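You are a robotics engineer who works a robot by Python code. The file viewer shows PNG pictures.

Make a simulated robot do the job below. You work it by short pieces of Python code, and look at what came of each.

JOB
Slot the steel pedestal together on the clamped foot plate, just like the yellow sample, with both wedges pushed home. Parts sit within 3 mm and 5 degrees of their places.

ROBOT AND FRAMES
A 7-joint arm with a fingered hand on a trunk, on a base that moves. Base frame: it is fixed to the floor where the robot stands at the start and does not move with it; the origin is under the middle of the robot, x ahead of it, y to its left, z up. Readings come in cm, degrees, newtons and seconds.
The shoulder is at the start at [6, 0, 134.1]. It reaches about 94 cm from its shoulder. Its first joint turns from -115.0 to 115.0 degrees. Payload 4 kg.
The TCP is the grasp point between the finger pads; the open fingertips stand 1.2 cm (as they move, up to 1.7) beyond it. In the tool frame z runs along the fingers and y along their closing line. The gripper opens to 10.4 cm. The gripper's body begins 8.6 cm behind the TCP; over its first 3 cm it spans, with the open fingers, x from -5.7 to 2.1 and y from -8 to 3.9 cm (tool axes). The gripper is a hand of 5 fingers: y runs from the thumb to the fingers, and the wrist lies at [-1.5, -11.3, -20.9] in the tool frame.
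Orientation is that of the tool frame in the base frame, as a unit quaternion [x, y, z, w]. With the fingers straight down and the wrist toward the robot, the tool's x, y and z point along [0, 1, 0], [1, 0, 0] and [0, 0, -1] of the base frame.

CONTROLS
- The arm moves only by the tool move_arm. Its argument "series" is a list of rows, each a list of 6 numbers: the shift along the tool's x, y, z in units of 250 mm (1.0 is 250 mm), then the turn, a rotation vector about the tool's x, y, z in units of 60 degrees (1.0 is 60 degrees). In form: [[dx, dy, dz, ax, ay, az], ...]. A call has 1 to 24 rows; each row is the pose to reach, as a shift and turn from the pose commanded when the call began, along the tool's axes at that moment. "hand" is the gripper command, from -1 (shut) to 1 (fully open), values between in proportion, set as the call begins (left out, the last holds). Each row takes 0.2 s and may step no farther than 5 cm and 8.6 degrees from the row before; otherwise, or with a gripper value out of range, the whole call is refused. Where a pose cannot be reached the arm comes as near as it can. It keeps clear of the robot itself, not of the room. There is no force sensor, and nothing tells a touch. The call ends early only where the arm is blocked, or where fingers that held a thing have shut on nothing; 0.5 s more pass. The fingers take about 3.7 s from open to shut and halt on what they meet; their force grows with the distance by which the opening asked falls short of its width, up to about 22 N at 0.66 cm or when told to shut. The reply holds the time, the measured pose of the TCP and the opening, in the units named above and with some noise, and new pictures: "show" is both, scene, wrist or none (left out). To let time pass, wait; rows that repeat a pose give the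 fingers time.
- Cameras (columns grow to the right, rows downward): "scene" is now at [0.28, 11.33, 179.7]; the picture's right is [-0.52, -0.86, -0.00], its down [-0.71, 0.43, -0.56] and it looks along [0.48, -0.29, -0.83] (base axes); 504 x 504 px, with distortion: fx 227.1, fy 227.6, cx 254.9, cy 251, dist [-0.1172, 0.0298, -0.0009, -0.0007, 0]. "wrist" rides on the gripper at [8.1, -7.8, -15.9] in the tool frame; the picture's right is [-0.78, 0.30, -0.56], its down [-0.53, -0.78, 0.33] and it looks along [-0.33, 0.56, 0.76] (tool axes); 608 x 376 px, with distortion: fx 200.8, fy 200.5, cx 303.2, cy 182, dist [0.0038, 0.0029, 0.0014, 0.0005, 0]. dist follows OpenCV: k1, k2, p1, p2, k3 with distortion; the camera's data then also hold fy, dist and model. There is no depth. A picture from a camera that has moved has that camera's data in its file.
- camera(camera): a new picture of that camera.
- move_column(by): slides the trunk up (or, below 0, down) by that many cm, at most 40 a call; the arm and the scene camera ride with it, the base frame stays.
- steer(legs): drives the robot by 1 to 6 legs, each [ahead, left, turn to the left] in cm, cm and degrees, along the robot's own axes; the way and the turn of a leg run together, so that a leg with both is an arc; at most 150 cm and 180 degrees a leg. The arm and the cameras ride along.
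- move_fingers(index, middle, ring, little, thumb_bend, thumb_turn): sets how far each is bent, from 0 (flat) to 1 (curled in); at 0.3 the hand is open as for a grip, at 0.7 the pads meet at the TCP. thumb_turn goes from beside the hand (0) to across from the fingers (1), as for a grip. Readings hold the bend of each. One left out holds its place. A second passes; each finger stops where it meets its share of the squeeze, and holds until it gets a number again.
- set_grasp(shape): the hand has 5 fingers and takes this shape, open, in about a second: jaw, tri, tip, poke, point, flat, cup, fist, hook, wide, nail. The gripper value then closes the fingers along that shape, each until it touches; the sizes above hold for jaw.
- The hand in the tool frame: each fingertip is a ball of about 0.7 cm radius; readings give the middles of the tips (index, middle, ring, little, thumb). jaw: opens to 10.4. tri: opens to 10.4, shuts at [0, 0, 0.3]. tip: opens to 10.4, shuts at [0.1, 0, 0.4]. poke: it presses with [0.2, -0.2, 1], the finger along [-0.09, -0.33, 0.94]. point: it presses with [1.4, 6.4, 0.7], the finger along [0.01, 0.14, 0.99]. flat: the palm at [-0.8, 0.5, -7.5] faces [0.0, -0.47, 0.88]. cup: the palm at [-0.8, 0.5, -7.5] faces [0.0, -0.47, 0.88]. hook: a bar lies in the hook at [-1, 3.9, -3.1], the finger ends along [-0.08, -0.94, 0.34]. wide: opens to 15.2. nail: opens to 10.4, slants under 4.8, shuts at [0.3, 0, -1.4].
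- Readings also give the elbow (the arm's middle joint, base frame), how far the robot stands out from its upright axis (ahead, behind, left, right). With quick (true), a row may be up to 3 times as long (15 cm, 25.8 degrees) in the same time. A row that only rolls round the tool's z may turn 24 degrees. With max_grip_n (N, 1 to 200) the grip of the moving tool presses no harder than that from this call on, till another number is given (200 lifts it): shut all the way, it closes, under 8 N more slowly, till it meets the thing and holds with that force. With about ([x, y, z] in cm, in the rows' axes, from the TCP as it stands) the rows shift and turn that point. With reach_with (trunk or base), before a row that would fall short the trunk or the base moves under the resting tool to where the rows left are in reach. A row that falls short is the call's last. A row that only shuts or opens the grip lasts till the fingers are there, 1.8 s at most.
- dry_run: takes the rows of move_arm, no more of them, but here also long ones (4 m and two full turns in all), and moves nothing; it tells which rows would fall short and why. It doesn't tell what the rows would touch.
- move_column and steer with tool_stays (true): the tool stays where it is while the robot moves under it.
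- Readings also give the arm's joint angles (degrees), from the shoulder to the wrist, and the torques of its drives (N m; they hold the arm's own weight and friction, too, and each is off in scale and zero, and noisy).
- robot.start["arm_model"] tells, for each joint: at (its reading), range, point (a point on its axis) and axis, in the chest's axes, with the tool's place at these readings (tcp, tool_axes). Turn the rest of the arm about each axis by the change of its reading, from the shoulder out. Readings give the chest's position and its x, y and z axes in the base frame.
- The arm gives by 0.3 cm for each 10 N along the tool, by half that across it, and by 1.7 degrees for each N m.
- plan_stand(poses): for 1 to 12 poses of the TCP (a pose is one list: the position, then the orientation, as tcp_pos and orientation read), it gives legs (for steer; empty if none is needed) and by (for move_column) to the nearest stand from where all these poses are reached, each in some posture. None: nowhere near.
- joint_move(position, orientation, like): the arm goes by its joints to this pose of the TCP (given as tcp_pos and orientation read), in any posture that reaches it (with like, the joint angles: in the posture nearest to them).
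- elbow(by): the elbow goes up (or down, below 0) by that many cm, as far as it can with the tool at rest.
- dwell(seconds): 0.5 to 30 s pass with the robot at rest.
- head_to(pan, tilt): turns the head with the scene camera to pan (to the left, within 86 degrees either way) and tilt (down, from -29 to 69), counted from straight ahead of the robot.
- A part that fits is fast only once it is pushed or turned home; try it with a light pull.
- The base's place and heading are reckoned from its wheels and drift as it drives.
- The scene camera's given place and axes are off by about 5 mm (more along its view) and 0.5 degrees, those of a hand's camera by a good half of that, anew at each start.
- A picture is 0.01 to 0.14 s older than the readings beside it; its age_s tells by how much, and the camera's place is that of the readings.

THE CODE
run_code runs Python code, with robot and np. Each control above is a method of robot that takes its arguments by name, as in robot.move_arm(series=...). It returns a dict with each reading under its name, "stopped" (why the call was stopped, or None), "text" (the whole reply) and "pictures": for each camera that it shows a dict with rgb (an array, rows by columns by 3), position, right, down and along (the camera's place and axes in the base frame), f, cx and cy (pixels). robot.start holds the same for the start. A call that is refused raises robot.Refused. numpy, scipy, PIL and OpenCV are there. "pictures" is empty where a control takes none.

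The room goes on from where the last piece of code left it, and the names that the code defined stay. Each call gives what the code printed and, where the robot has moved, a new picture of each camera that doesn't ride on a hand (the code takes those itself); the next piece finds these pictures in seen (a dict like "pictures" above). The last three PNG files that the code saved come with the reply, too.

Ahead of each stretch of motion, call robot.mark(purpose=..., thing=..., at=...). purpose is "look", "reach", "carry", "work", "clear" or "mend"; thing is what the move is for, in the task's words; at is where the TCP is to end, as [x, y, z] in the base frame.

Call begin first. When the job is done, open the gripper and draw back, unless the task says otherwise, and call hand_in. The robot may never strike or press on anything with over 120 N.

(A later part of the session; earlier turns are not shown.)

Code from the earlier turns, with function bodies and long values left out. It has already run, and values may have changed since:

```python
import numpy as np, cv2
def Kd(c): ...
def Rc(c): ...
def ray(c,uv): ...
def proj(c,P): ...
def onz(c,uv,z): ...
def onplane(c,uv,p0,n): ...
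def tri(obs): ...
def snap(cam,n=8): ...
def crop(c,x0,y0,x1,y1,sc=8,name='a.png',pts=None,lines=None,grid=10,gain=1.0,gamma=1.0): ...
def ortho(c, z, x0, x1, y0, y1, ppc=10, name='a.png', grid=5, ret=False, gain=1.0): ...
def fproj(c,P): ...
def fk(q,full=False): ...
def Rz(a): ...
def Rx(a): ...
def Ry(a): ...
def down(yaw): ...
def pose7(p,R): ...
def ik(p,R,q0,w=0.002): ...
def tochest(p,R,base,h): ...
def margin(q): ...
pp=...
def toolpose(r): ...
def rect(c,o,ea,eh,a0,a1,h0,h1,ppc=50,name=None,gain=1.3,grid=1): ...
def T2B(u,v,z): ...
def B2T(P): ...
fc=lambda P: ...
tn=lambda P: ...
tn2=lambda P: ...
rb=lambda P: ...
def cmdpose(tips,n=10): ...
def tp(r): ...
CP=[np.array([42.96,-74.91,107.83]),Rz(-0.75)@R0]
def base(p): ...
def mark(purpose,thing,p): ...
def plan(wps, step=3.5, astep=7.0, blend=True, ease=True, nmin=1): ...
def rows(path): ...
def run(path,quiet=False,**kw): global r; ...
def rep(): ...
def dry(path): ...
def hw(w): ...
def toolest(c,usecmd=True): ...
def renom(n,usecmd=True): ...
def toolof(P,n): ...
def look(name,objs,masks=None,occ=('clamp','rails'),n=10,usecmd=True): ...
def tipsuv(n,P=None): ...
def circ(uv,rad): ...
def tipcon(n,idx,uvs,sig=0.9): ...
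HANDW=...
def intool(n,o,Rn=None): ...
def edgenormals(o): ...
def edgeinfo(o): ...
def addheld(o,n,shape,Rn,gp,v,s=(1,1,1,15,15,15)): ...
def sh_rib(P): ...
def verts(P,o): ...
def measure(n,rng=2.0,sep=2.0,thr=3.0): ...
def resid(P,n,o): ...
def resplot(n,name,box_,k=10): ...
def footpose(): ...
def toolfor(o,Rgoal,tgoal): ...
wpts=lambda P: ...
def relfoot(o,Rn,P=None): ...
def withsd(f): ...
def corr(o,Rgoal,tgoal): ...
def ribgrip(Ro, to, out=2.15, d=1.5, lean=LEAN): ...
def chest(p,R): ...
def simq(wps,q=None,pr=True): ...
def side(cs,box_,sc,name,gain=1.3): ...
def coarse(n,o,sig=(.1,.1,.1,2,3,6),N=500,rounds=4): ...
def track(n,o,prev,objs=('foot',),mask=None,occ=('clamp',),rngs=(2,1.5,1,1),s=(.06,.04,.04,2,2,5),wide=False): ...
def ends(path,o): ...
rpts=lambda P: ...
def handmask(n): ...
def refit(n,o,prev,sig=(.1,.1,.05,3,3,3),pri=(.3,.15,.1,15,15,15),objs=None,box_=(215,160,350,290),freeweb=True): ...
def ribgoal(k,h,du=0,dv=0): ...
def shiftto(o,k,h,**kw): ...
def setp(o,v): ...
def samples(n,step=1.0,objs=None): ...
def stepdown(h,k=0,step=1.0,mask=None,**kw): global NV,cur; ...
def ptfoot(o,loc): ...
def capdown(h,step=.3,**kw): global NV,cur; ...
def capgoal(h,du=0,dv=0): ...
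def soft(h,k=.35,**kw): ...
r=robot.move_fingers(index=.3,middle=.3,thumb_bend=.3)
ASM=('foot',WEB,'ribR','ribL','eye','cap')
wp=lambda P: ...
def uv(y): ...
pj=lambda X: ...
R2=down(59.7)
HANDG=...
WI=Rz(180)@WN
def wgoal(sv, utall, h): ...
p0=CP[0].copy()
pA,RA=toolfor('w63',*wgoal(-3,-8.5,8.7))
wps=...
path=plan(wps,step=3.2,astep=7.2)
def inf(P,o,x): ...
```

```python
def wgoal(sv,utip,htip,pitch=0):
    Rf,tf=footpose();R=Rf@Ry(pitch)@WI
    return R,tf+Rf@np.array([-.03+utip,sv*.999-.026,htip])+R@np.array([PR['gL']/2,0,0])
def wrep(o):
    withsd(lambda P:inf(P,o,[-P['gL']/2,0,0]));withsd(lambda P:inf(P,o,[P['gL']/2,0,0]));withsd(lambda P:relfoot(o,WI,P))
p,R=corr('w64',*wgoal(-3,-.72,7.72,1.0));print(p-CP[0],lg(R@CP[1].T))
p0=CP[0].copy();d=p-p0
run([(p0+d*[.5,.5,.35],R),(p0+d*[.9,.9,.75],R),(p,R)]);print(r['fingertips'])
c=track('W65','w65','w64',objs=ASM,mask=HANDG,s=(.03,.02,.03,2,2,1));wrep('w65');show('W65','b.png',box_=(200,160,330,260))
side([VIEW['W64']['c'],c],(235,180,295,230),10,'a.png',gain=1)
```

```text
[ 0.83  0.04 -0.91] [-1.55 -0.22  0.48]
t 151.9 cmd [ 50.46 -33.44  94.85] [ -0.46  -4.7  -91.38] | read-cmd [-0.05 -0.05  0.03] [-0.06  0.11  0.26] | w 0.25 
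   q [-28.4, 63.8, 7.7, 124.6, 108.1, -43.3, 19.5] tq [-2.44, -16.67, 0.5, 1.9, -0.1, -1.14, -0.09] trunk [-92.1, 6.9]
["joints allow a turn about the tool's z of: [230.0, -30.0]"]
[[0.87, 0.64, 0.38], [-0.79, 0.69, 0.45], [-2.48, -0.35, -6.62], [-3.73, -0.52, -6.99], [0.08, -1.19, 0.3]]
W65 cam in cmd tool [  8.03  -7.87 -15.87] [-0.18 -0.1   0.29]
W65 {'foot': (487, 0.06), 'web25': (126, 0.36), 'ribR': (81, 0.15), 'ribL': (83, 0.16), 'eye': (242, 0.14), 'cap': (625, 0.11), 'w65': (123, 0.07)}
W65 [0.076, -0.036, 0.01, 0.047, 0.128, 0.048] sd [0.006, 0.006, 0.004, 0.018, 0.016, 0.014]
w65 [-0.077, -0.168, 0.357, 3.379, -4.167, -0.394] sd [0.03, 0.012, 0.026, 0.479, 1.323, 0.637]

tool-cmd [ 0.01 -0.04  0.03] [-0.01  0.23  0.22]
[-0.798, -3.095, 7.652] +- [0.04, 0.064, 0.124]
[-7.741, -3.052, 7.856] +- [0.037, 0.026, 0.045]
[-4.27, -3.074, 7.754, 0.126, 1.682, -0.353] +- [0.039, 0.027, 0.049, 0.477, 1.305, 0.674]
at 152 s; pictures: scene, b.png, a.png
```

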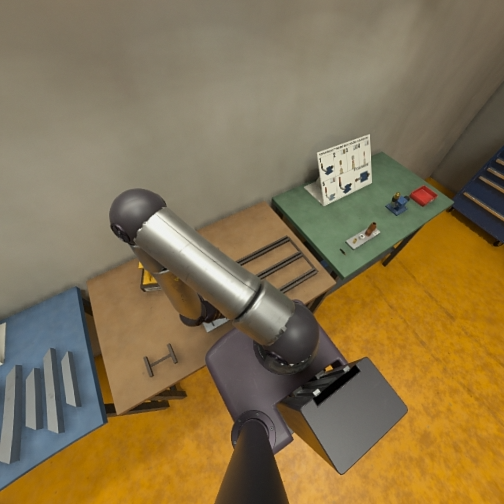

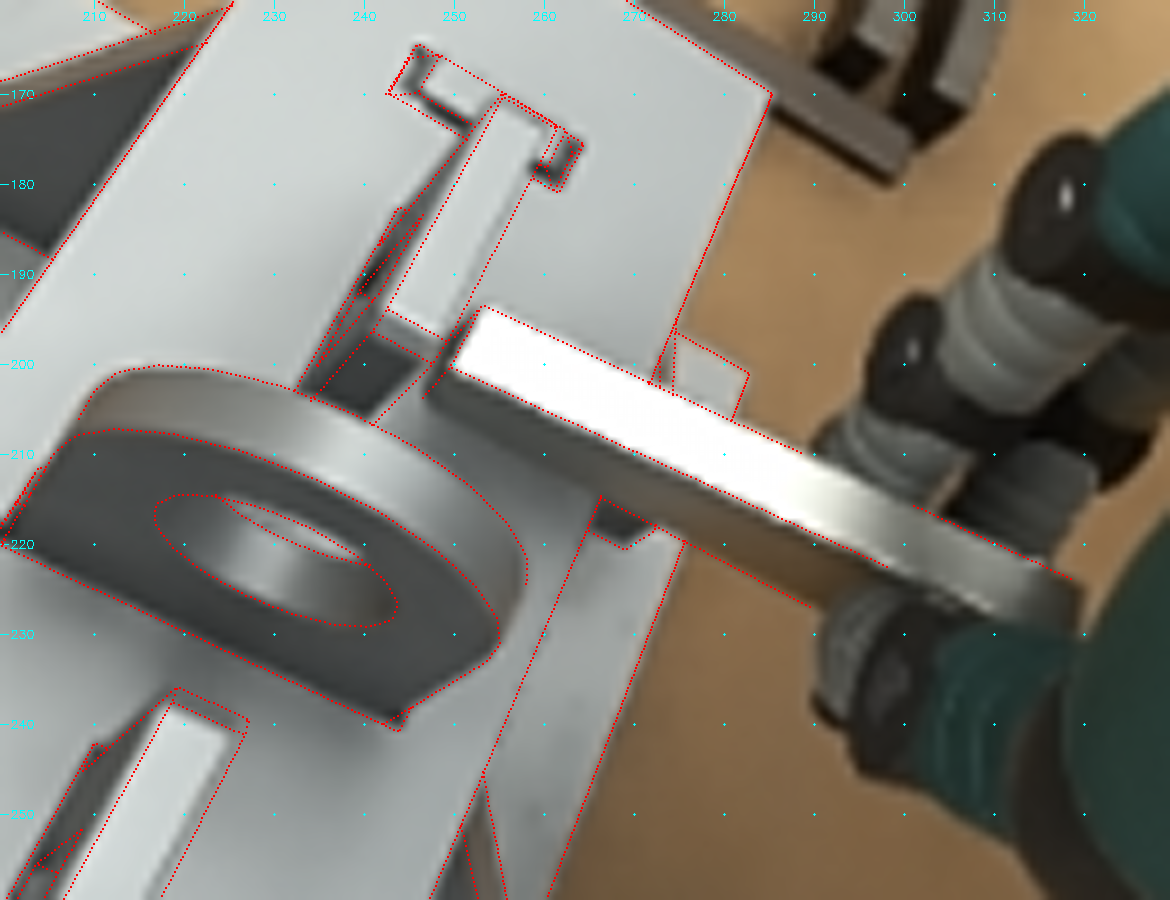

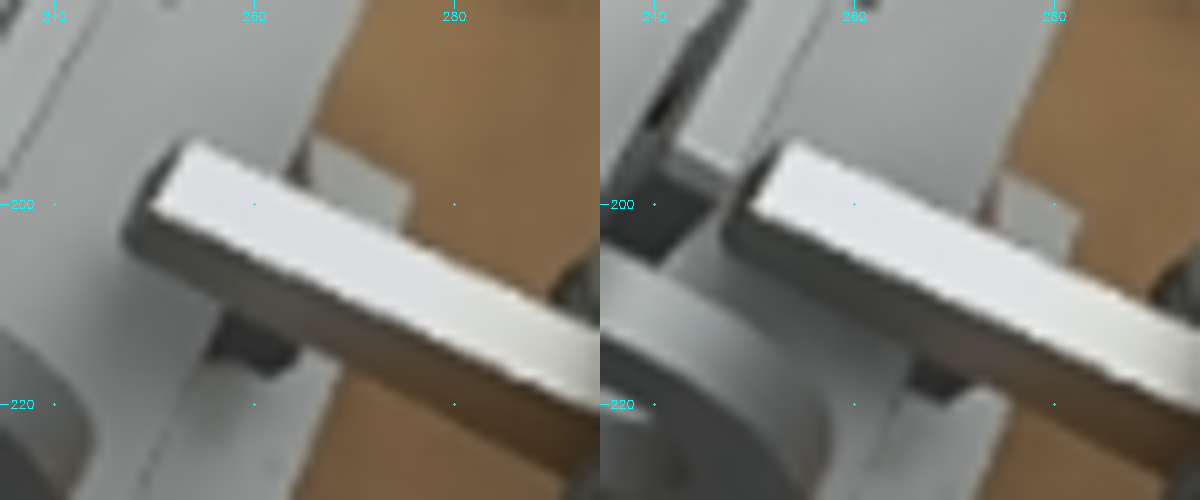

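```python
Rf,tf=footpose();p0=CP[0].copy();R=CP[1]
run([(p0+Rf@np.array([.2,0,.16]),R),(p0+Rf@np.array([.5,0,.18]),R),(p0+Rf@np.array([.8,0,.18]),R)]);print(r['fingertips'])
PR['w65.ry']=-2.7;PR['w65.rz']=-1.1
c=track('W66','w66','w65',objs=ASM,mask=HANDG,s=(.03,.02,.03,1,.6,1));wrep('w66');show('W66','b.png',box_=(200,160,330,260))
side([VIEW['W65']['c'],c],(235,175,325,240),7,'a.png',gain=1)
```

```text
t 152.9 cmd [ 51.26 -33.45  95.03] [ -0.46  -4.7  -91.38] | read-cmd [-0.33  0.01 -0.05] [-0.04  0.34  0.25] | w 0.28 
   q [-27.6, 63.5, 7.9, 123.7, 108.9, -44.0, 17.6] tq [-2.5, -17.95, 0.26, -0.66, -0.73, -1.35, 0.05] trunk [-92.1, 6.9]
["joints allow a turn about the tool's z of: [230.0, -40.0]"]
[[0.98, 0.58, 0.3], [-0.79, 0.69, 0.45], [-2.48, -0.35, -6.62], [-3.73, -0.52, -6.99], [-0.1, -1.18, 0.24]]
W66 cam in cmd tool [  7.79  -8.   -15.76] [-0.15 -0.16  0.33]
W66 {'foot': (481, 0.09), 'web25': (89, 0.46), 'ribR': (70, 0.1), 'ribL': (68, 0.25), 'eye': (226, 0.21), 'cap': (621, 0.12), 'w66': (125, 0.12)}
W66 [-0.269, -0.05, 0.031, 0.038, -0.543, -0.041] sd [0.007, 0.007, 0.004, 0.02, 0.018, 0.015]
w66 [-0.081, -0.169, 0.366, 3.562, -3.007, -2.064] sd [0.03, 0.012, 0.026, 0.456, 0.57, 0.3]

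tool-cmd [-0.34  0.02 -0.11] [-0.01 -0.34  0.13]
[-0.317, -2.884, 7.847] +- [0.031, 0.031, 0.059]
[-7.261, -3.037, 7.847] +- [0.032, 0.02, 0.03]
[-3.789, -2.961, 7.847, 0.264, -0.0, 1.262] +- [0.031, 0.018, 0.032, 0.457, 0.563, 0.313]
at 153 s; pictures: scene, b.png, a.png
```

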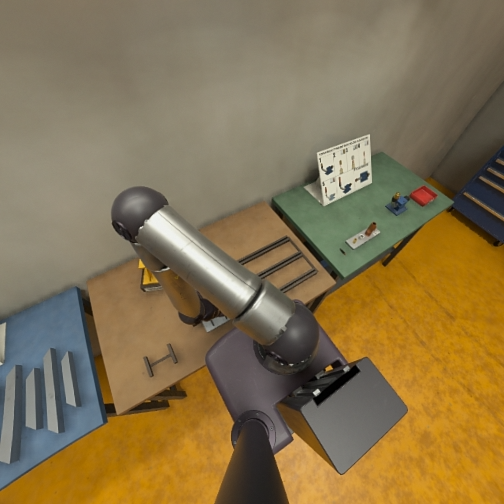

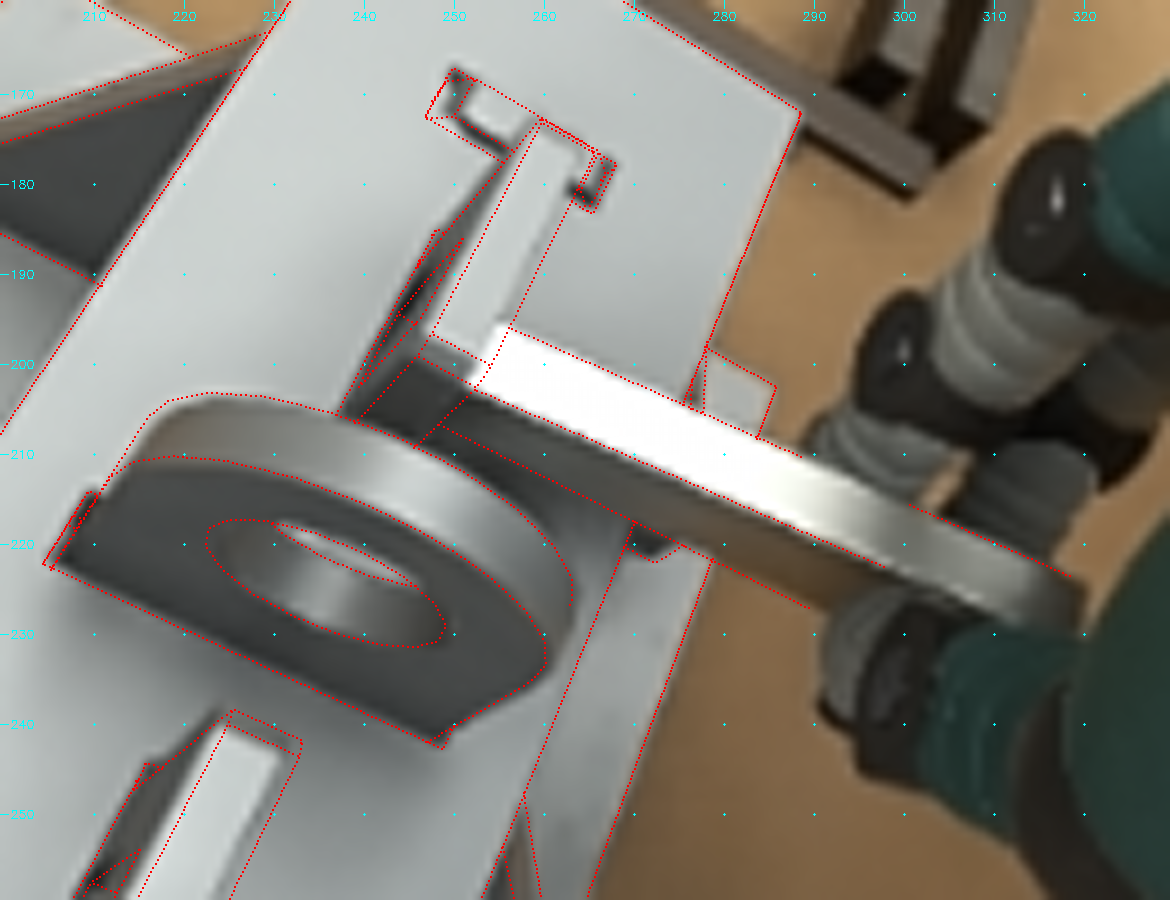

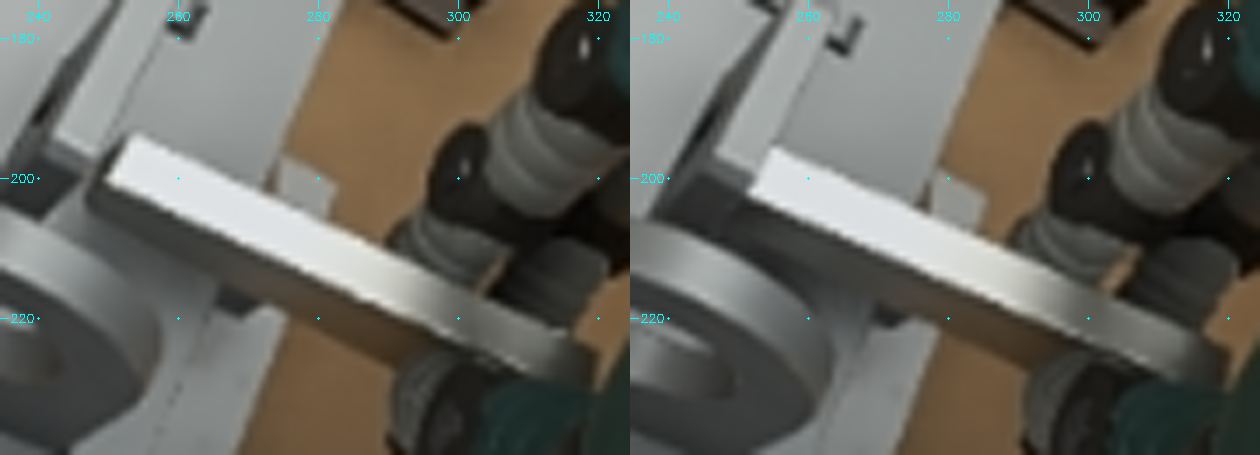

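```python
SAVE=dict(PR)
for o in ('web25','ribR','ribL','eye','cap'): print(o,[PRI[o+'.'+k] for k in('x','y','z','rx','ry','rz')])
EX0=dict(EXTRA)
def loosen():
    for o in ASM[1:]:
        for k,s in zip(('x','y','z','rx','ry','rz'),(.08,.03,.02,.3,.6,.4)): PRI[o+'.'+k]=(SAVE[o+'.'+k],s)
loosen()
for n in('W64','W65','W66'):
    o='w'+n[1:]
    fit([n],[n,o]+list(ASM[1:]),rngs=(2,1.5,1,1));pp(n,o,'web25','cap');wrep(o)
    withsd(lambda P:inf(P,'web25',[P['P']/2,8.3,0]));print('tool',toolof(PR,n)[0],lg(toolof(PR,n)[1]@down(-90).T))
show('W66','b.png',box_=(215,160,300,230))
crop(VIEW['W66']['c'],215,160,300,230,14,'a.png',gamma=.6)
```

```text
web25 [(56.59663936107008, 0.03), (-30.318428180289427, 0.03), (85.65543897738806, 0.002), (0.0, 0.03), (0.0, 0.3), (-0.48833703381801363, 0.2)]
ribR [(56.545552313296994, 0.03), (-36.31220495776471, 0.03), (85.65532001658332, 0.002), (0.0, 0.3), (0.0, 0.03), (-0.48833703381801363, 0.3)]
ribL [(56.64772576609952, 0.03), (-24.32465163550447, 0.03), (85.65555793817333, 0.002), (0.0, 0.3), (0.0, 0.03), (-0.48833703381801363, 0.3)]
eye [(56.59663903969826, 0.03), (-30.318428296634593, 0.03), (85.65543897737832, 0.002), (0.0, 0.3), (0.0, 0.03), (-0.48833703381801363, 0.3)]
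cap [(56.56663936107008, 0.1), (-30.348428180289428, 0.1), (92.65943897738806, 0.1), (0.0, 0.3), (0.0, 0.3), (-0.48833703381801363, 0.5)]
W64 {'foot': (488, 0.05), 'web25': (87, 0.08), 'ribR': (73, 0.13), 'ribL': (126, 0.16), 'eye': (232, 0.11), 'cap': (630, 0.12), 'w64': (142, 0.08)}
W64 [0.064, 0.033, 0.0, -0.108, 0.012, -0.0] sd [0.037, 0.028, 0.009, 0.058, 0.076, 0.022]
w64 [-0.074, -0.171, 0.353, 3.385, -3.433, -0.739] sd [0.04, 0.014, 0.028, 0.413, 1.523, 0.727]
web25 [56.601, -30.34, 85.649, 0.021, 0.148, -0.347] sd [0.065, 0.027, 0.02, 0.151, 0.347, 0.086]
cap [56.543, -30.33, 92.633, -0.317, -0.32, -0.466] sd [0.012, 0.009, 0.01, 0.095, 0.243, 0.031]

[-1.608, -3.067, 8.612] +- [0.051, 0.068, 0.144]
[-8.553, -3.011, 8.746] +- [0.049, 0.031, 0.053]
[-5.081, -3.039, 8.679, 1.484, 1.099, -0.473] +- [0.05, 0.028, 0.057, 0.419, 1.513, 0.751]
[0.033, -3.021, 8.299] +- [0.022, 0.014, 0.021]
tool [ 49.64 -33.47  95.78] [-1.93 -2.31 -1.71]
W65 {'foot': (484, 0.04), 'web25': (144, 0.21), 'ribR': (78, 0.07), 'ribL': (85, 0.13), 'eye': (243, 0.13), 'cap': (639, 0.1), 'w65': (126, 0.08)}
W65 [0.018, 0.015, 0.003, -0.059, 0.005, 0.051] sd [0.035, 0.027, 0.009, 0.057, 0.075, 0.021]
w65 [-0.079, -0.169, 0.358, 3.368, -3.981, -0.461] sd [0.025, 0.012, 0.025, 0.485, 1.282, 0.619]
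web25 [56.638, -30.34, 85.647, -0.044, -0.08, -0.38] sd [0.043, 0.026, 0.018, 0.144, 0.241, 0.094]
cap [56.541, -30.326, 92.639, -0.246, -0.15, -0.441] sd [0.012, 0.009, 0.009, 0.092, 0.225, 0.03]

[-0.817, -3.069, 7.671] +- [0.04, 0.063, 0.12]
[-7.761, -3.035, 7.838] +- [0.038, 0.027, 0.046]
[-4.289, -3.052, 7.754, 0.008, 1.374, -0.279] +- [0.039, 0.028, 0.049, 0.486, 1.266, 0.656]
[0.036, -3.011, 8.3] +- [0.018, 0.013, 0.019]
tool [ 50.45 -33.46  94.87] [-3.38 -2.59 -1.19]
W66 {'foot': (479, 0.04), 'web25': (163, 0.3), 'ribR': (70, 0.08), 'ribL': (74, 0.07), 'eye': (241, 0.14), 'cap': (634, 0.1), 'w66': (126, 0.12)}
W66 [-0.021, 0.001, 0.001, -0.068, -0.011, 0.01] sd [0.034, 0.027, 0.01, 0.058, 0.074, 0.022]
w66 [-0.081, -0.167, 0.365, 3.536, -3.012, -2.064] sd [0.03, 0.012, 0.026, 0.459, 0.569, 0.299]
web25 [56.648, -30.341, 85.645, -0.04, 0.736, -0.401] sd [0.047, 0.026, 0.018, 0.146, 0.26, 0.093]
cap [56.656, -30.33, 92.646, -0.233, -0.084, -0.405] sd [0.012, 0.009, 0.01, 0.094, 0.222, 0.031]

[-0.222, -2.868, 7.854] +- [0.034, 0.032, 0.059]
[-7.166, -3.027, 7.919] +- [0.034, 0.023, 0.032]
[-3.694, -2.948, 7.886, 0.134, 0.537, 1.31] +- [0.034, 0.021, 0.033, 0.463, 0.566, 0.313]
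[0.163, -3.013, 8.297] +- [0.018, 0.014, 0.019]
tool [ 51.03 -33.41  94.98] [-3.39 -2.5  -1.23]
at 153 s; pictures: b.png, a.png
```

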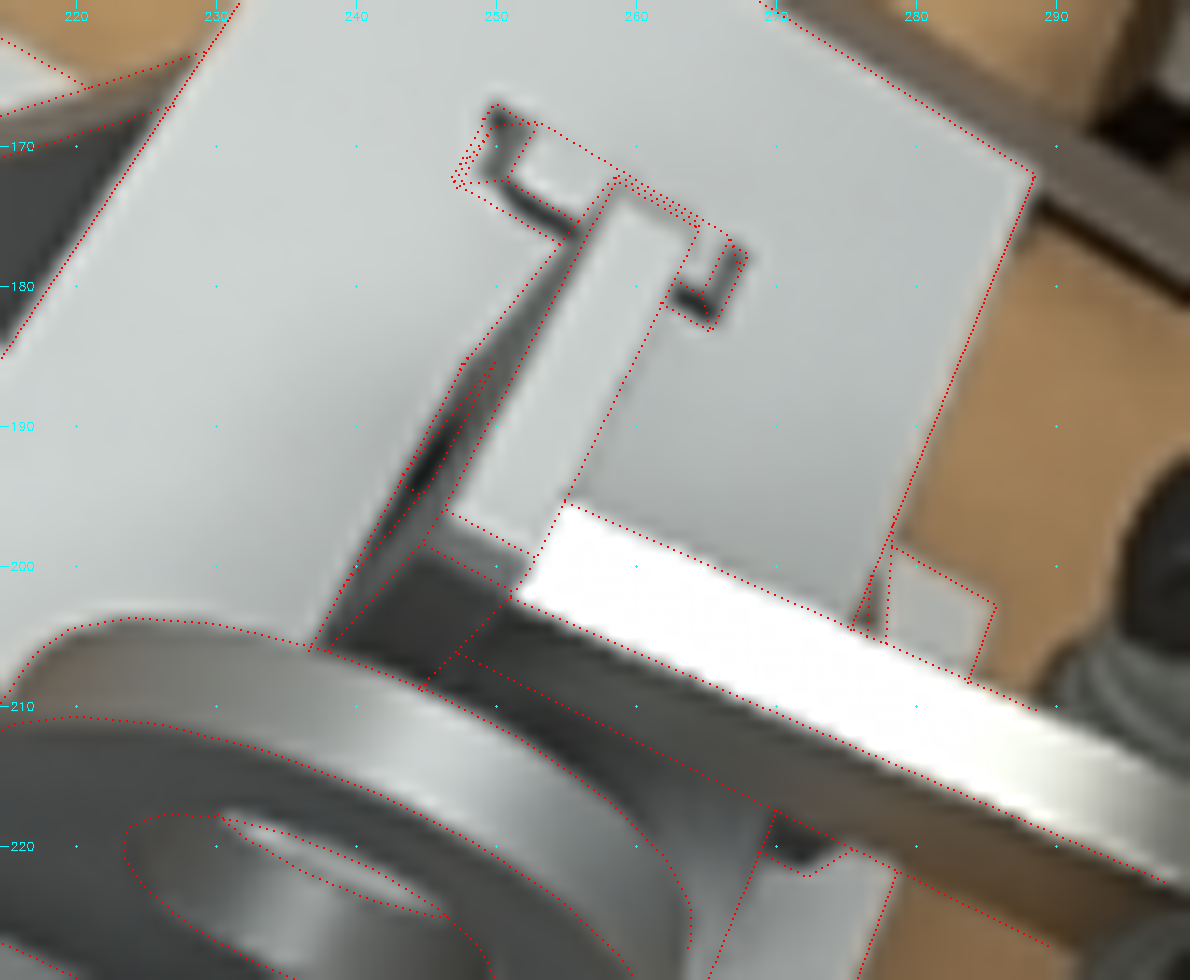

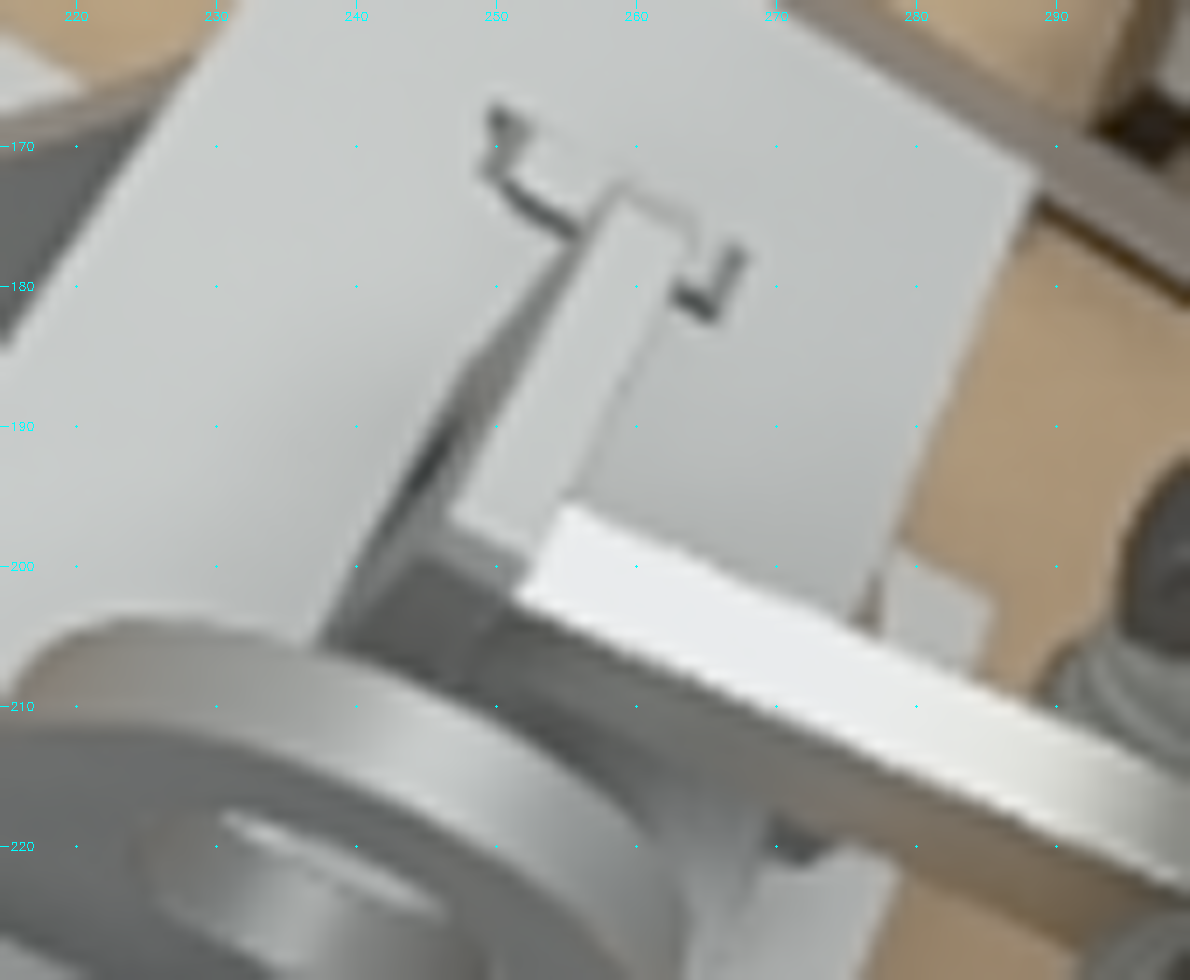

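```python
p0=CP[0].copy();R=CP[1];p=p0+np.array([-.6,-.12,0])
mark('mend','first wedge',p)
run([(p0+[-.45,-.03,0],R),(p,R)]);print(r['fingertips'])
def wtrack(n,prev,s=(.1,.03,.03,1,.6,1.5),mask=None):
    o='w'+n[1:];c=look(n,ASM,[mask or HANDG],occ=('clamp',));O=OBJ[prev]
    addheld(o,n,O['shape'],O['Rn'],O['gp'],get6(PR,prev),s);OBJ[o]['bev']='bevw'
    for k in SAVE:
        if k.split('.')[0] in ASM: PR[k]=SAVE[k]
    fit([n],[n,o]+list(ASM[1:]),rngs=(2.5,1.5,1,1));pp(o,'web25','cap');wrep(o)
    for s_ in(1,-1): withsd(lambda P:inf(P,'web25',[s_*P['P']/2,8.3,0]))
    print('tool',toolof(PR,n)[0],lg(toolof(PR,n)[1]@down(-90).T));return c
c=wtrack('W67','w66');show('W67','b.png',box_=(200,160,330,260))
side([VIEW['W65']['c'],c],(235,175,325,240),7,'a.png',gain=1)
```

```text
t 153.7 cmd [ 50.66 -33.57  95.03] [ -0.46  -4.7  -91.38] | read-cmd [-0.25  0.06  0.08] [-0.06  0.11  0.26] | w 0.28 
   q [-28.1, 63.5, 7.8, 124.6, 108.2, -43.5, 19.1] tq [-2.91, -16.45, 1.2, 2.65, -0.18, -1.09, -0.04] trunk [-92.1, 6.9]
["joints allow a turn about the tool's z of: [230.0, -30.0]"]
[[0.98, 0.58, 0.3], [-0.79, 0.69, 0.45], [-2.48, -0.35, -6.62], [-3.73, -0.52, -6.99], [0.0, -1.17, 0.35]]
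W67 cam in cmd tool [  7.89  -8.   -15.89] [-0.27  0.09  0.26]
W67 {'foot': (487, 0.04), 'web25': (136, 0.25), 'ribR': (79, 0.09), 'ribL': (62, 0.05), 'eye': (242, 0.13), 'cap': (638, 0.1), 'w67': (132, 0.12)}
w67 [-0.109, -0.164, 0.372, 4.067, -3.176, -2.165] sd [0.091, 0.015, 0.028, 0.485, 0.579, 0.308]
web25 [56.646, -30.337, 85.644, -0.016, 0.009, -0.387] sd [0.043, 0.027, 0.019, 0.149, 0.242, 0.1]
cap [56.564, -30.328, 92.644, -0.229, -0.268, -0.403] sd [0.012, 0.009, 0.01, 0.094, 0.226, 0.031]

[-0.632, -2.935, 7.876] +- [0.092, 0.033, 0.06]
[-7.576, -3.113, 7.939] +- [0.092, 0.024, 0.034]
[-4.104, -3.024, 7.907, 0.668, 0.531, 1.464] +- [0.092, 0.021, 0.034, 0.488, 0.576, 0.323]
[0.056, -3.013, 8.295] +- [0.019, 0.014, 0.021]
[0.045, 2.981, 8.294] +- [0.017, 0.014, 0.021]
tool [ 50.64 -33.5   95.01] [-3.38 -2.67 -1.19]
at 154 s; pictures: scene, b.png, a.png
```

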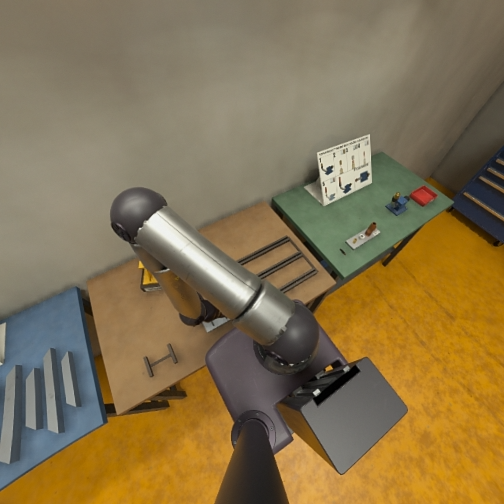

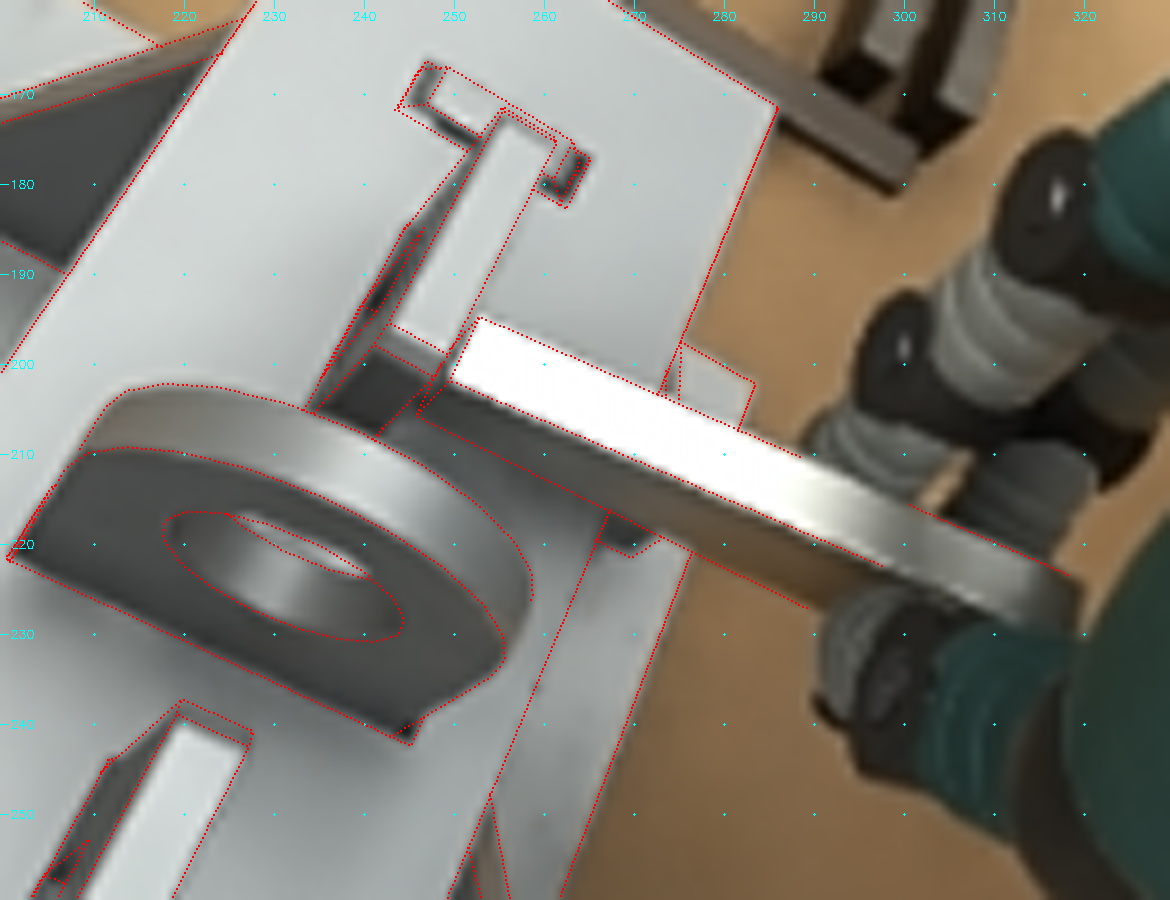

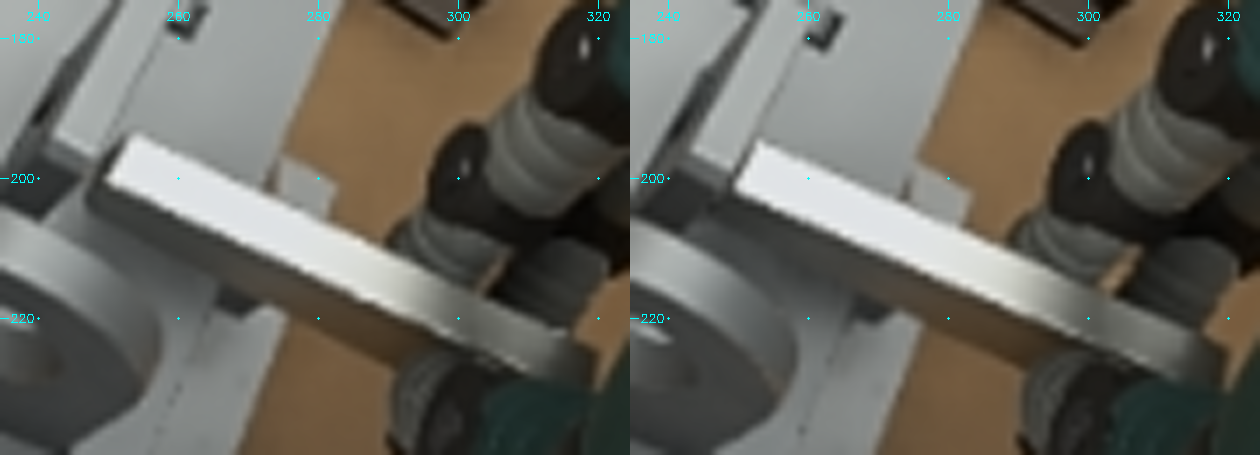

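```python
p0=CP[0].copy();R=Rz(-1.3)@CP[1]
mark('carry','first wedge',p0+[2.3,0,0])
run([(p0+Rf@np.array([.1,0,0]),R),(p0+Rf@np.array([.2,0,0]),R),(p0+Rf@np.array([.4,0,0]),R),(p0+Rf@np.array([.65,0,0]),R)]);print(r['fingertips'])
c=wtrack('W68','w67',s=(.03,.03,.03,1,.6,1.5));show('W68','b.png',box_=(200,160,330,260))
side([VIEW['W67']['c'],c],(235,175,325,240),7,'a.png',gain=1)
```

```text
t 155.0 cmd [ 51.31 -33.58  95.03] [ -0.51  -4.71 -92.68] | read-cmd [-0.23 -0.12  0.09] [-0.12  0.31  0.17] | w 0.28 
   q [-26.8, 63.4, 8.1, 123.4, 109.8, -44.2, 17.3] tq [-2.58, -17.3, 0.99, 1.54, -0.16, -1.2, -0.09] trunk [-92.1, 6.9]
["joints allow a turn about the tool's z of: [230.0, -40.0]"]
[[0.98, 0.58, 0.3], [-0.79, 0.69, 0.45], [-2.48, -0.35, -6.62], [-3.73, -0.52, -6.99], [0.0, -1.17, 0.35]]
W68 cam in cmd tool [  7.82  -7.88 -15.88] [-0.06 -0.2   0.11]
W68 {'foot': (498, 0.04), 'web25': (193, 0.22), 'ribR': (72, 0.06), 'ribL': (115, 0.11), 'eye': (229, 0.12), 'cap': (844, 0.12), 'w68': (117, 0.12)}
w68 [-0.112, -0.159, 0.377, 4.079, -3.235, -1.707] sd [0.03, 0.014, 0.028, 0.514, 0.582, 0.322]
web25 [56.663, -30.336, 85.639, 0.012, -0.171, -0.595] sd [0.032, 0.026, 0.019, 0.149, 0.189, 0.079]
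cap [56.564, -30.33, 92.644, -0.278, -0.099, -0.405] sd [0.011, 0.009, 0.01, 0.094, 0.182, 0.03]

[-0.083, -3.212, 7.828] +- [0.034, 0.034, 0.061]
[-7.029, -3.153, 7.913] +- [0.034, 0.025, 0.034]
[-3.556, -3.183, 7.87, 0.673, 0.698, -0.493] +- [0.034, 0.022, 0.034, 0.518, 0.579, 0.336]
[0.037, -3.016, 8.289] +- [0.016, 0.014, 0.021]
[0.048, 2.978, 8.29] +- [0.015, 0.014, 0.02]
tool [ 51.19 -33.59  94.98] [-3.44 -2.5  -2.68]
at 155 s; pictures: scene, b.png, a.png
```

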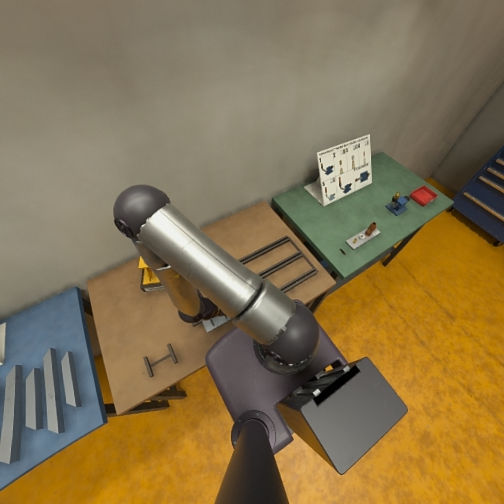

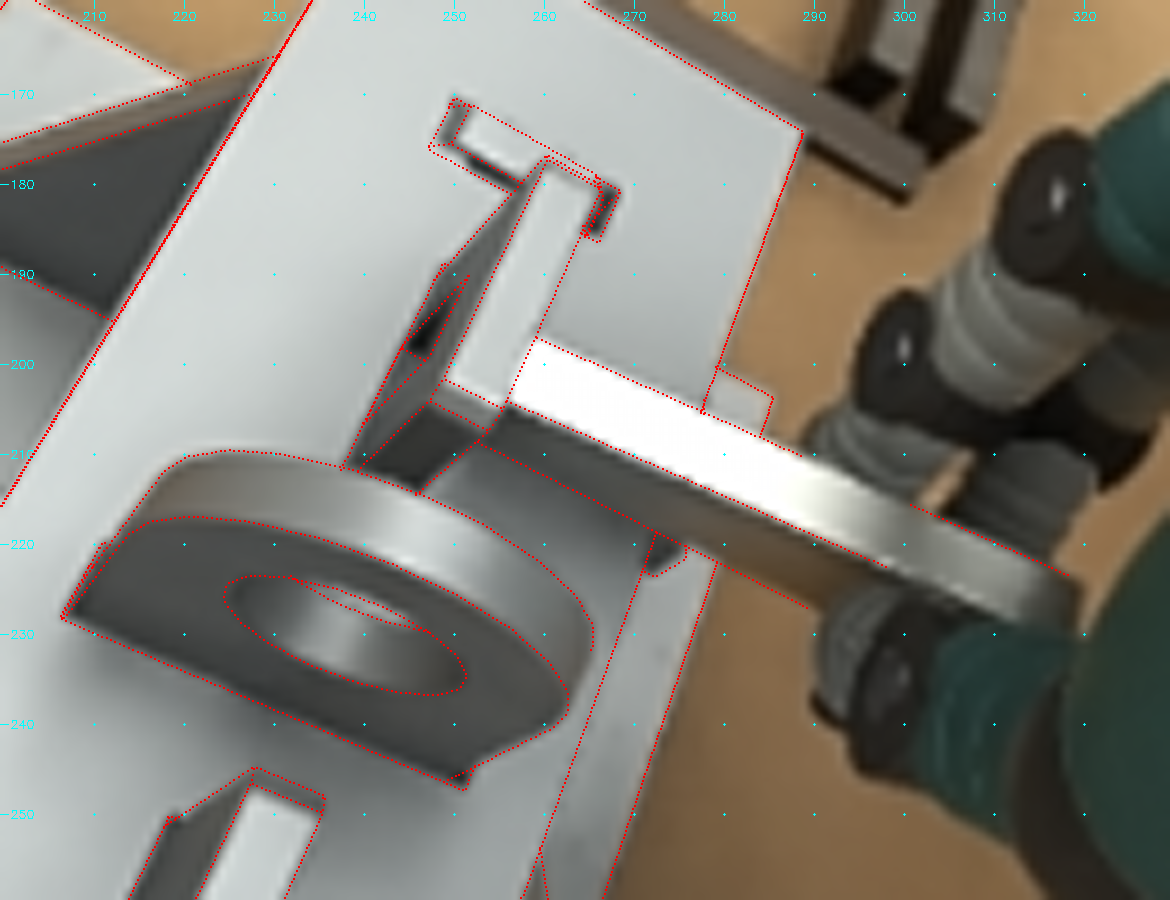

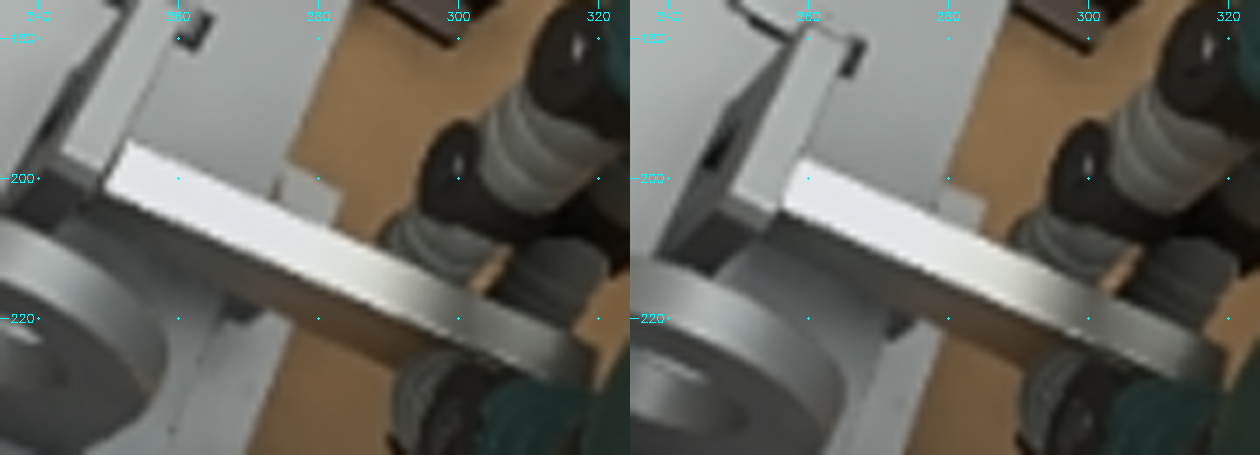

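```python
p0=CP[0].copy();R=CP[1]
run([(p0+Rf@np.array([a,.04*min(a,1),0]),R) for a in(.3,.7,1.2,1.7,2.05,2.25)]);print(r['fingertips'])
c=wtrack('W69','w68',s=(.05,.03,.03,1,1.5,1.5));show('W69','b.png',box_=(220,160,340,260))
crop(c,220,160,340,260,9,'a.png')
```

```text
t 156.6 cmd [ 53.56 -33.55  95.03] [ -0.51  -4.71 -92.68] | read-cmd [-0.11  0.06  0.07] [-0.12  0.31  0.17] | w 0.25 
   q [-24.5, 63.2, 8.2, 120.3, 111.0, -45.7, 12.6] tq [-2.11, -17.05, 0.13, 1.28, -0.1, -1.3, -0.03] trunk [-92.1, 6.9]
["joints allow a turn about the tool's z of: [230.0, -70.0]"]
[[0.98, 0.58, 0.3], [-0.79, 0.69, 0.45], [-2.48, -0.35, -6.62], [-3.73, -0.52, -6.99], [0.11, -1.32, 0.32]]
W69 cam in cmd tool [  7.9   -7.92 -15.86] [-0.13 -0.17  0.18]
W69 {'foot': (317, 0.03), 'web25': (217, 0.17), 'ribR': (81, 0.1), 'ribL': (73, 0.12), 'eye': (215, 0.1), 'cap': (163, 0.05), 'w69': (94, 0.07)}
w69 [-0.106, -0.16, 0.378, 4.957, -2.797, -0.867] sd [0.049, 0.015, 0.028, 0.595, 1.23, 0.622]
web25 [56.561, -30.34, 85.643, 0.014, 0.426, -0.476] sd [0.026, 0.025, 0.019, 0.151, 0.163, 0.082]
cap [56.576, -30.335, 92.649, -0.227, -0.256, -0.455] sd [0.015, 0.012, 0.014, 0.12, 0.34, 0.11]

[2.202, -3.164, 7.835] +- [0.055, 0.059, 0.118]
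[-4.742, -3.009, 7.861] +- [0.054, 0.034, 0.046]
[-1.27, -3.086, 7.848, 1.598, 0.196, -1.287] +- [0.054, 0.029, 0.05, 0.601, 1.215, 0.655]
[0.027, -3.021, 8.293] +- [0.016, 0.015, 0.02]
[0.026, 2.973, 8.294] +- [0.015, 0.015, 0.02]
tool [ 53.47 -33.51  94.95] [-3.4  -2.52 -2.67]
at 157 s; pictures: scene, b.png, a.png
```

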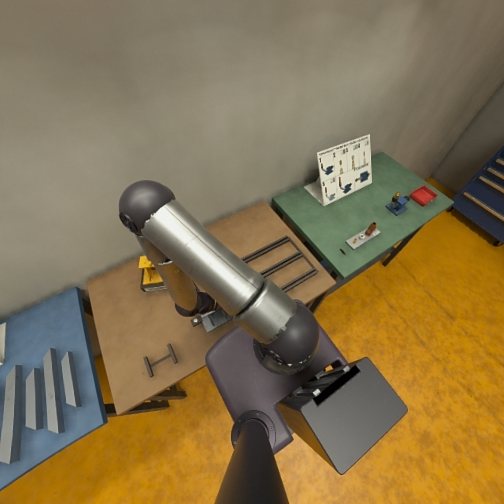

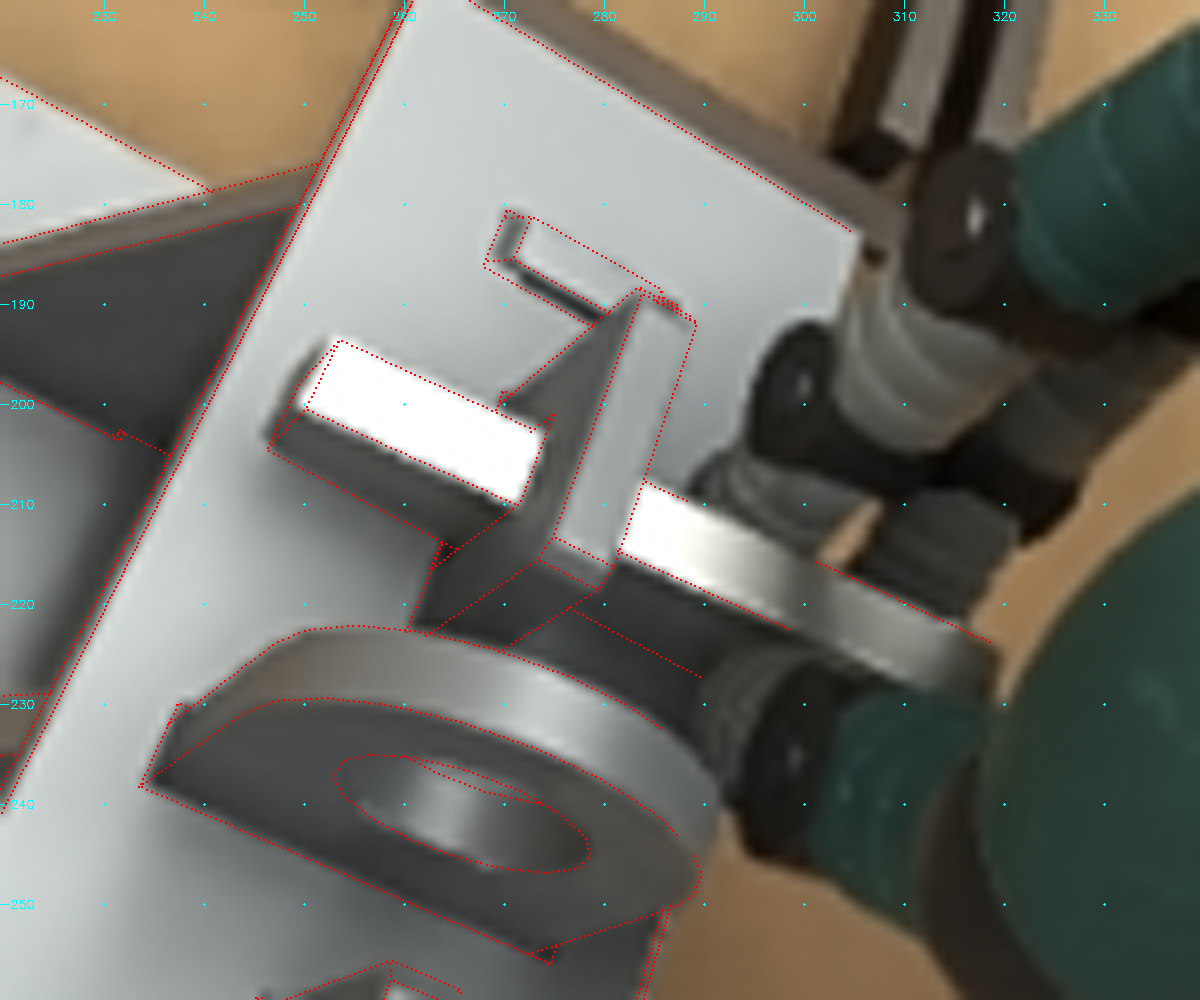

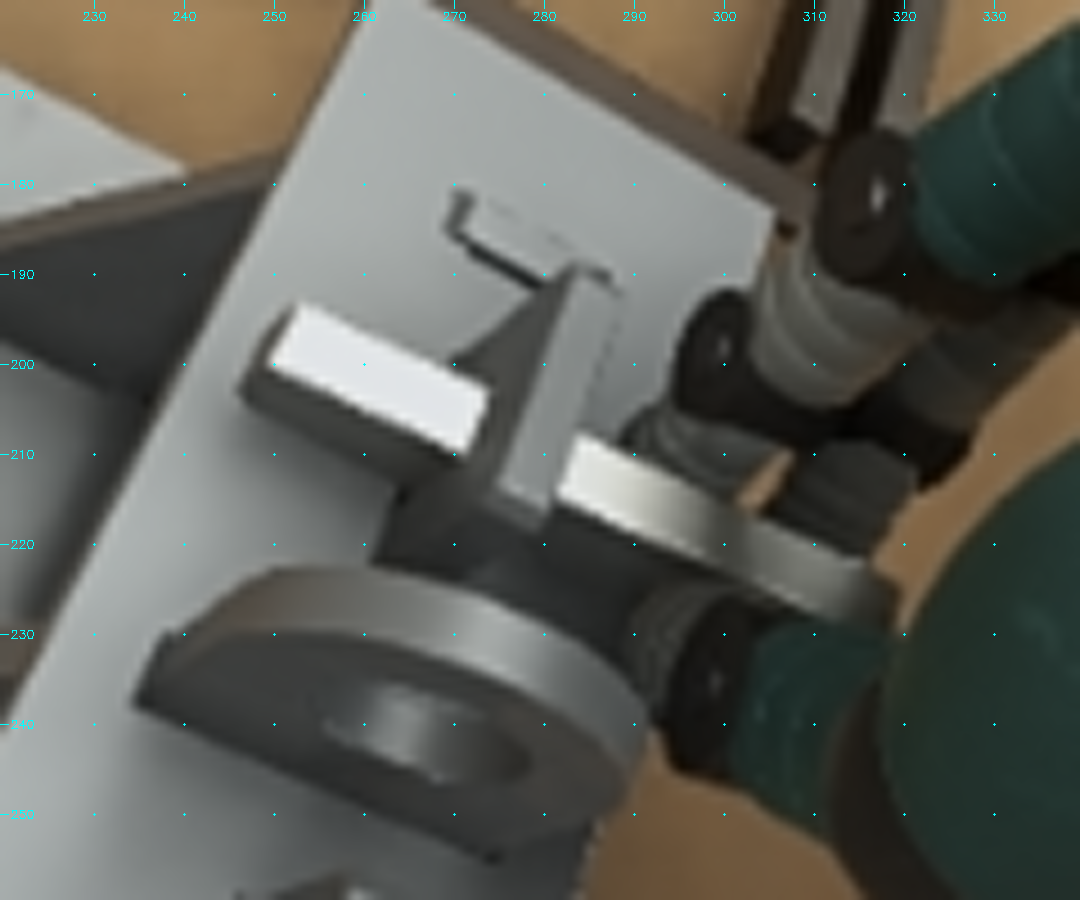

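```python
p0=CP[0].copy();R=CP[1]
mark('work','first wedge',p0+[-1.2,1.6,0])
run([(p0,R)],hand=hw(1.7));print(r['fingertips'])
ix=np.array(r['fingertips'][0]);Rp=Ry(-5)@down(-90.5)
def ppush(sv,uball,h=8.9,R=None,ix=ix):
    R=Rp if R is None else R
    return tf+Rf@np.array([uball,sv-.02,h])-R@ix
pB=ppush(-3,-4.74-.7-.35);print(pB-p0)
path=[(p0+[-.6,0,0],R),(p0+[-1.7,0,0],R),(p0+[-2.8,.05,0],Rz(.7)@R),(np.r_[pB[0]-.1,p0[1]+.4,p0[2]],Rz(1.4)@R),(pB+[-.3,-.4,0],Rp),(pB,Rp)]
if dry(path):
    run(path);print(r['fingertips'])
    addobj('wR',sh_wedge,WI,[*(tf+Rf@np.array([-1.27,-3.04,7.79])),0,0,-1],(.3,.1,.02,1.5,.3,2));OBJ['wR']['bev']='bevw'
    print(HANDW)
    c=look('W70',ASM+('wR',),[HANDW],occ=('clamp',));fit(['W70'],['W70','wR']+list(ASM[1:]));wrep('wR');show('W70','b.png',box_=(190,150,340,260))
    pt,Rt=toolof(PR,'W70');print('index',Rf.T@(pt+Rt@np.array(r['fingertips'][0])-tf))
    crop(c,190,150,340,260,8,'a.png',lines=circ(*tipsuv('W70')))
```

```text
t 158.1 cmd [ 53.56 -33.55  95.03] [ -0.51  -4.71 -92.68] | read-cmd [-0.08  0.05  0.09] [-0.02  0.18  0.06] | w 1.83 
   q [-24.5, 63.1, 8.2, 120.3, 111.0, -45.7, 12.6] tq [-2.81, -16.82, 0.75, 1.11, -0.16, -0.95, -0.12] trunk [-92.1, 6.9]
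["joints allow a turn about the tool's z of: [230.0, -70.0]"]
[[0.85, 1.48, 0.41], [-0.91, 1.64, 0.46], [-2.51, -0.76, -5.58], [-3.74, -0.77, -6.31], [0.11, -1.69, 0.36]]
[-3.65  1.75 -0.15]
every row is in reach
t 159.8 cmd [ 49.91 -31.8   94.88] [  3.95  -3.91 -90.44] | read-cmd [-0.07  0.16  0.06] [-0.25 -0.05  0.37] | w 1.83 
   q [-31.0, 63.1, 8.4, 126.7, 104.1, -41.0, 26.7] tq [-2.07, -17.01, 0.85, 2.34, -0.03, -1.07, -0.09] trunk [-92.1, 6.9]
["joints allow a turn about the tool's z of: [220.0, -20.0]"]
[[0.85, 1.48, 0.41], [-0.91, 1.64, 0.46], [-2.53, -0.67, -5.45], [-3.69, -0.8, -6.2], [0.11, -1.69, 0.36]]
[(304, 183), (322, 160), (360, 143), (385, 150), (445, 195), (490, 230), (608, 230), (608, 376), (425, 376), (385, 290), (378, 262), (330, 275), (310, 265), (289, 257), (284, 238), (292, 228), (306, 232), (320, 230), (324, 221), (306, 214), (322, 200), (322, 192)]
W70 cam in cmd tool [  7.94  -7.96 -15.94] [-0.38  0.08  0.15]
W70 {'foot': (470, 0.05), 'web25': (148, 0.27), 'ribR': (69, 0.1), 'ribL': (80, 0.09), 'eye': (256, 0.11), 'cap': (645, 0.15), 'wR': (184, 0.11)}
[2.374, -3.145, 7.781] +- [0.019, 0.019, 0.026]
[-4.572, -3.05, 7.785] +- [0.019, 0.02, 0.026]
[-1.099, -3.097, 7.783, 0.505, 0.03, -0.782] +- [0.019, 0.015, 0.019, 0.346, 0.294, 0.209]
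index [-5.86 -2.99  8.95]
at 160 s; pictures: scene, b.png, a.png
```

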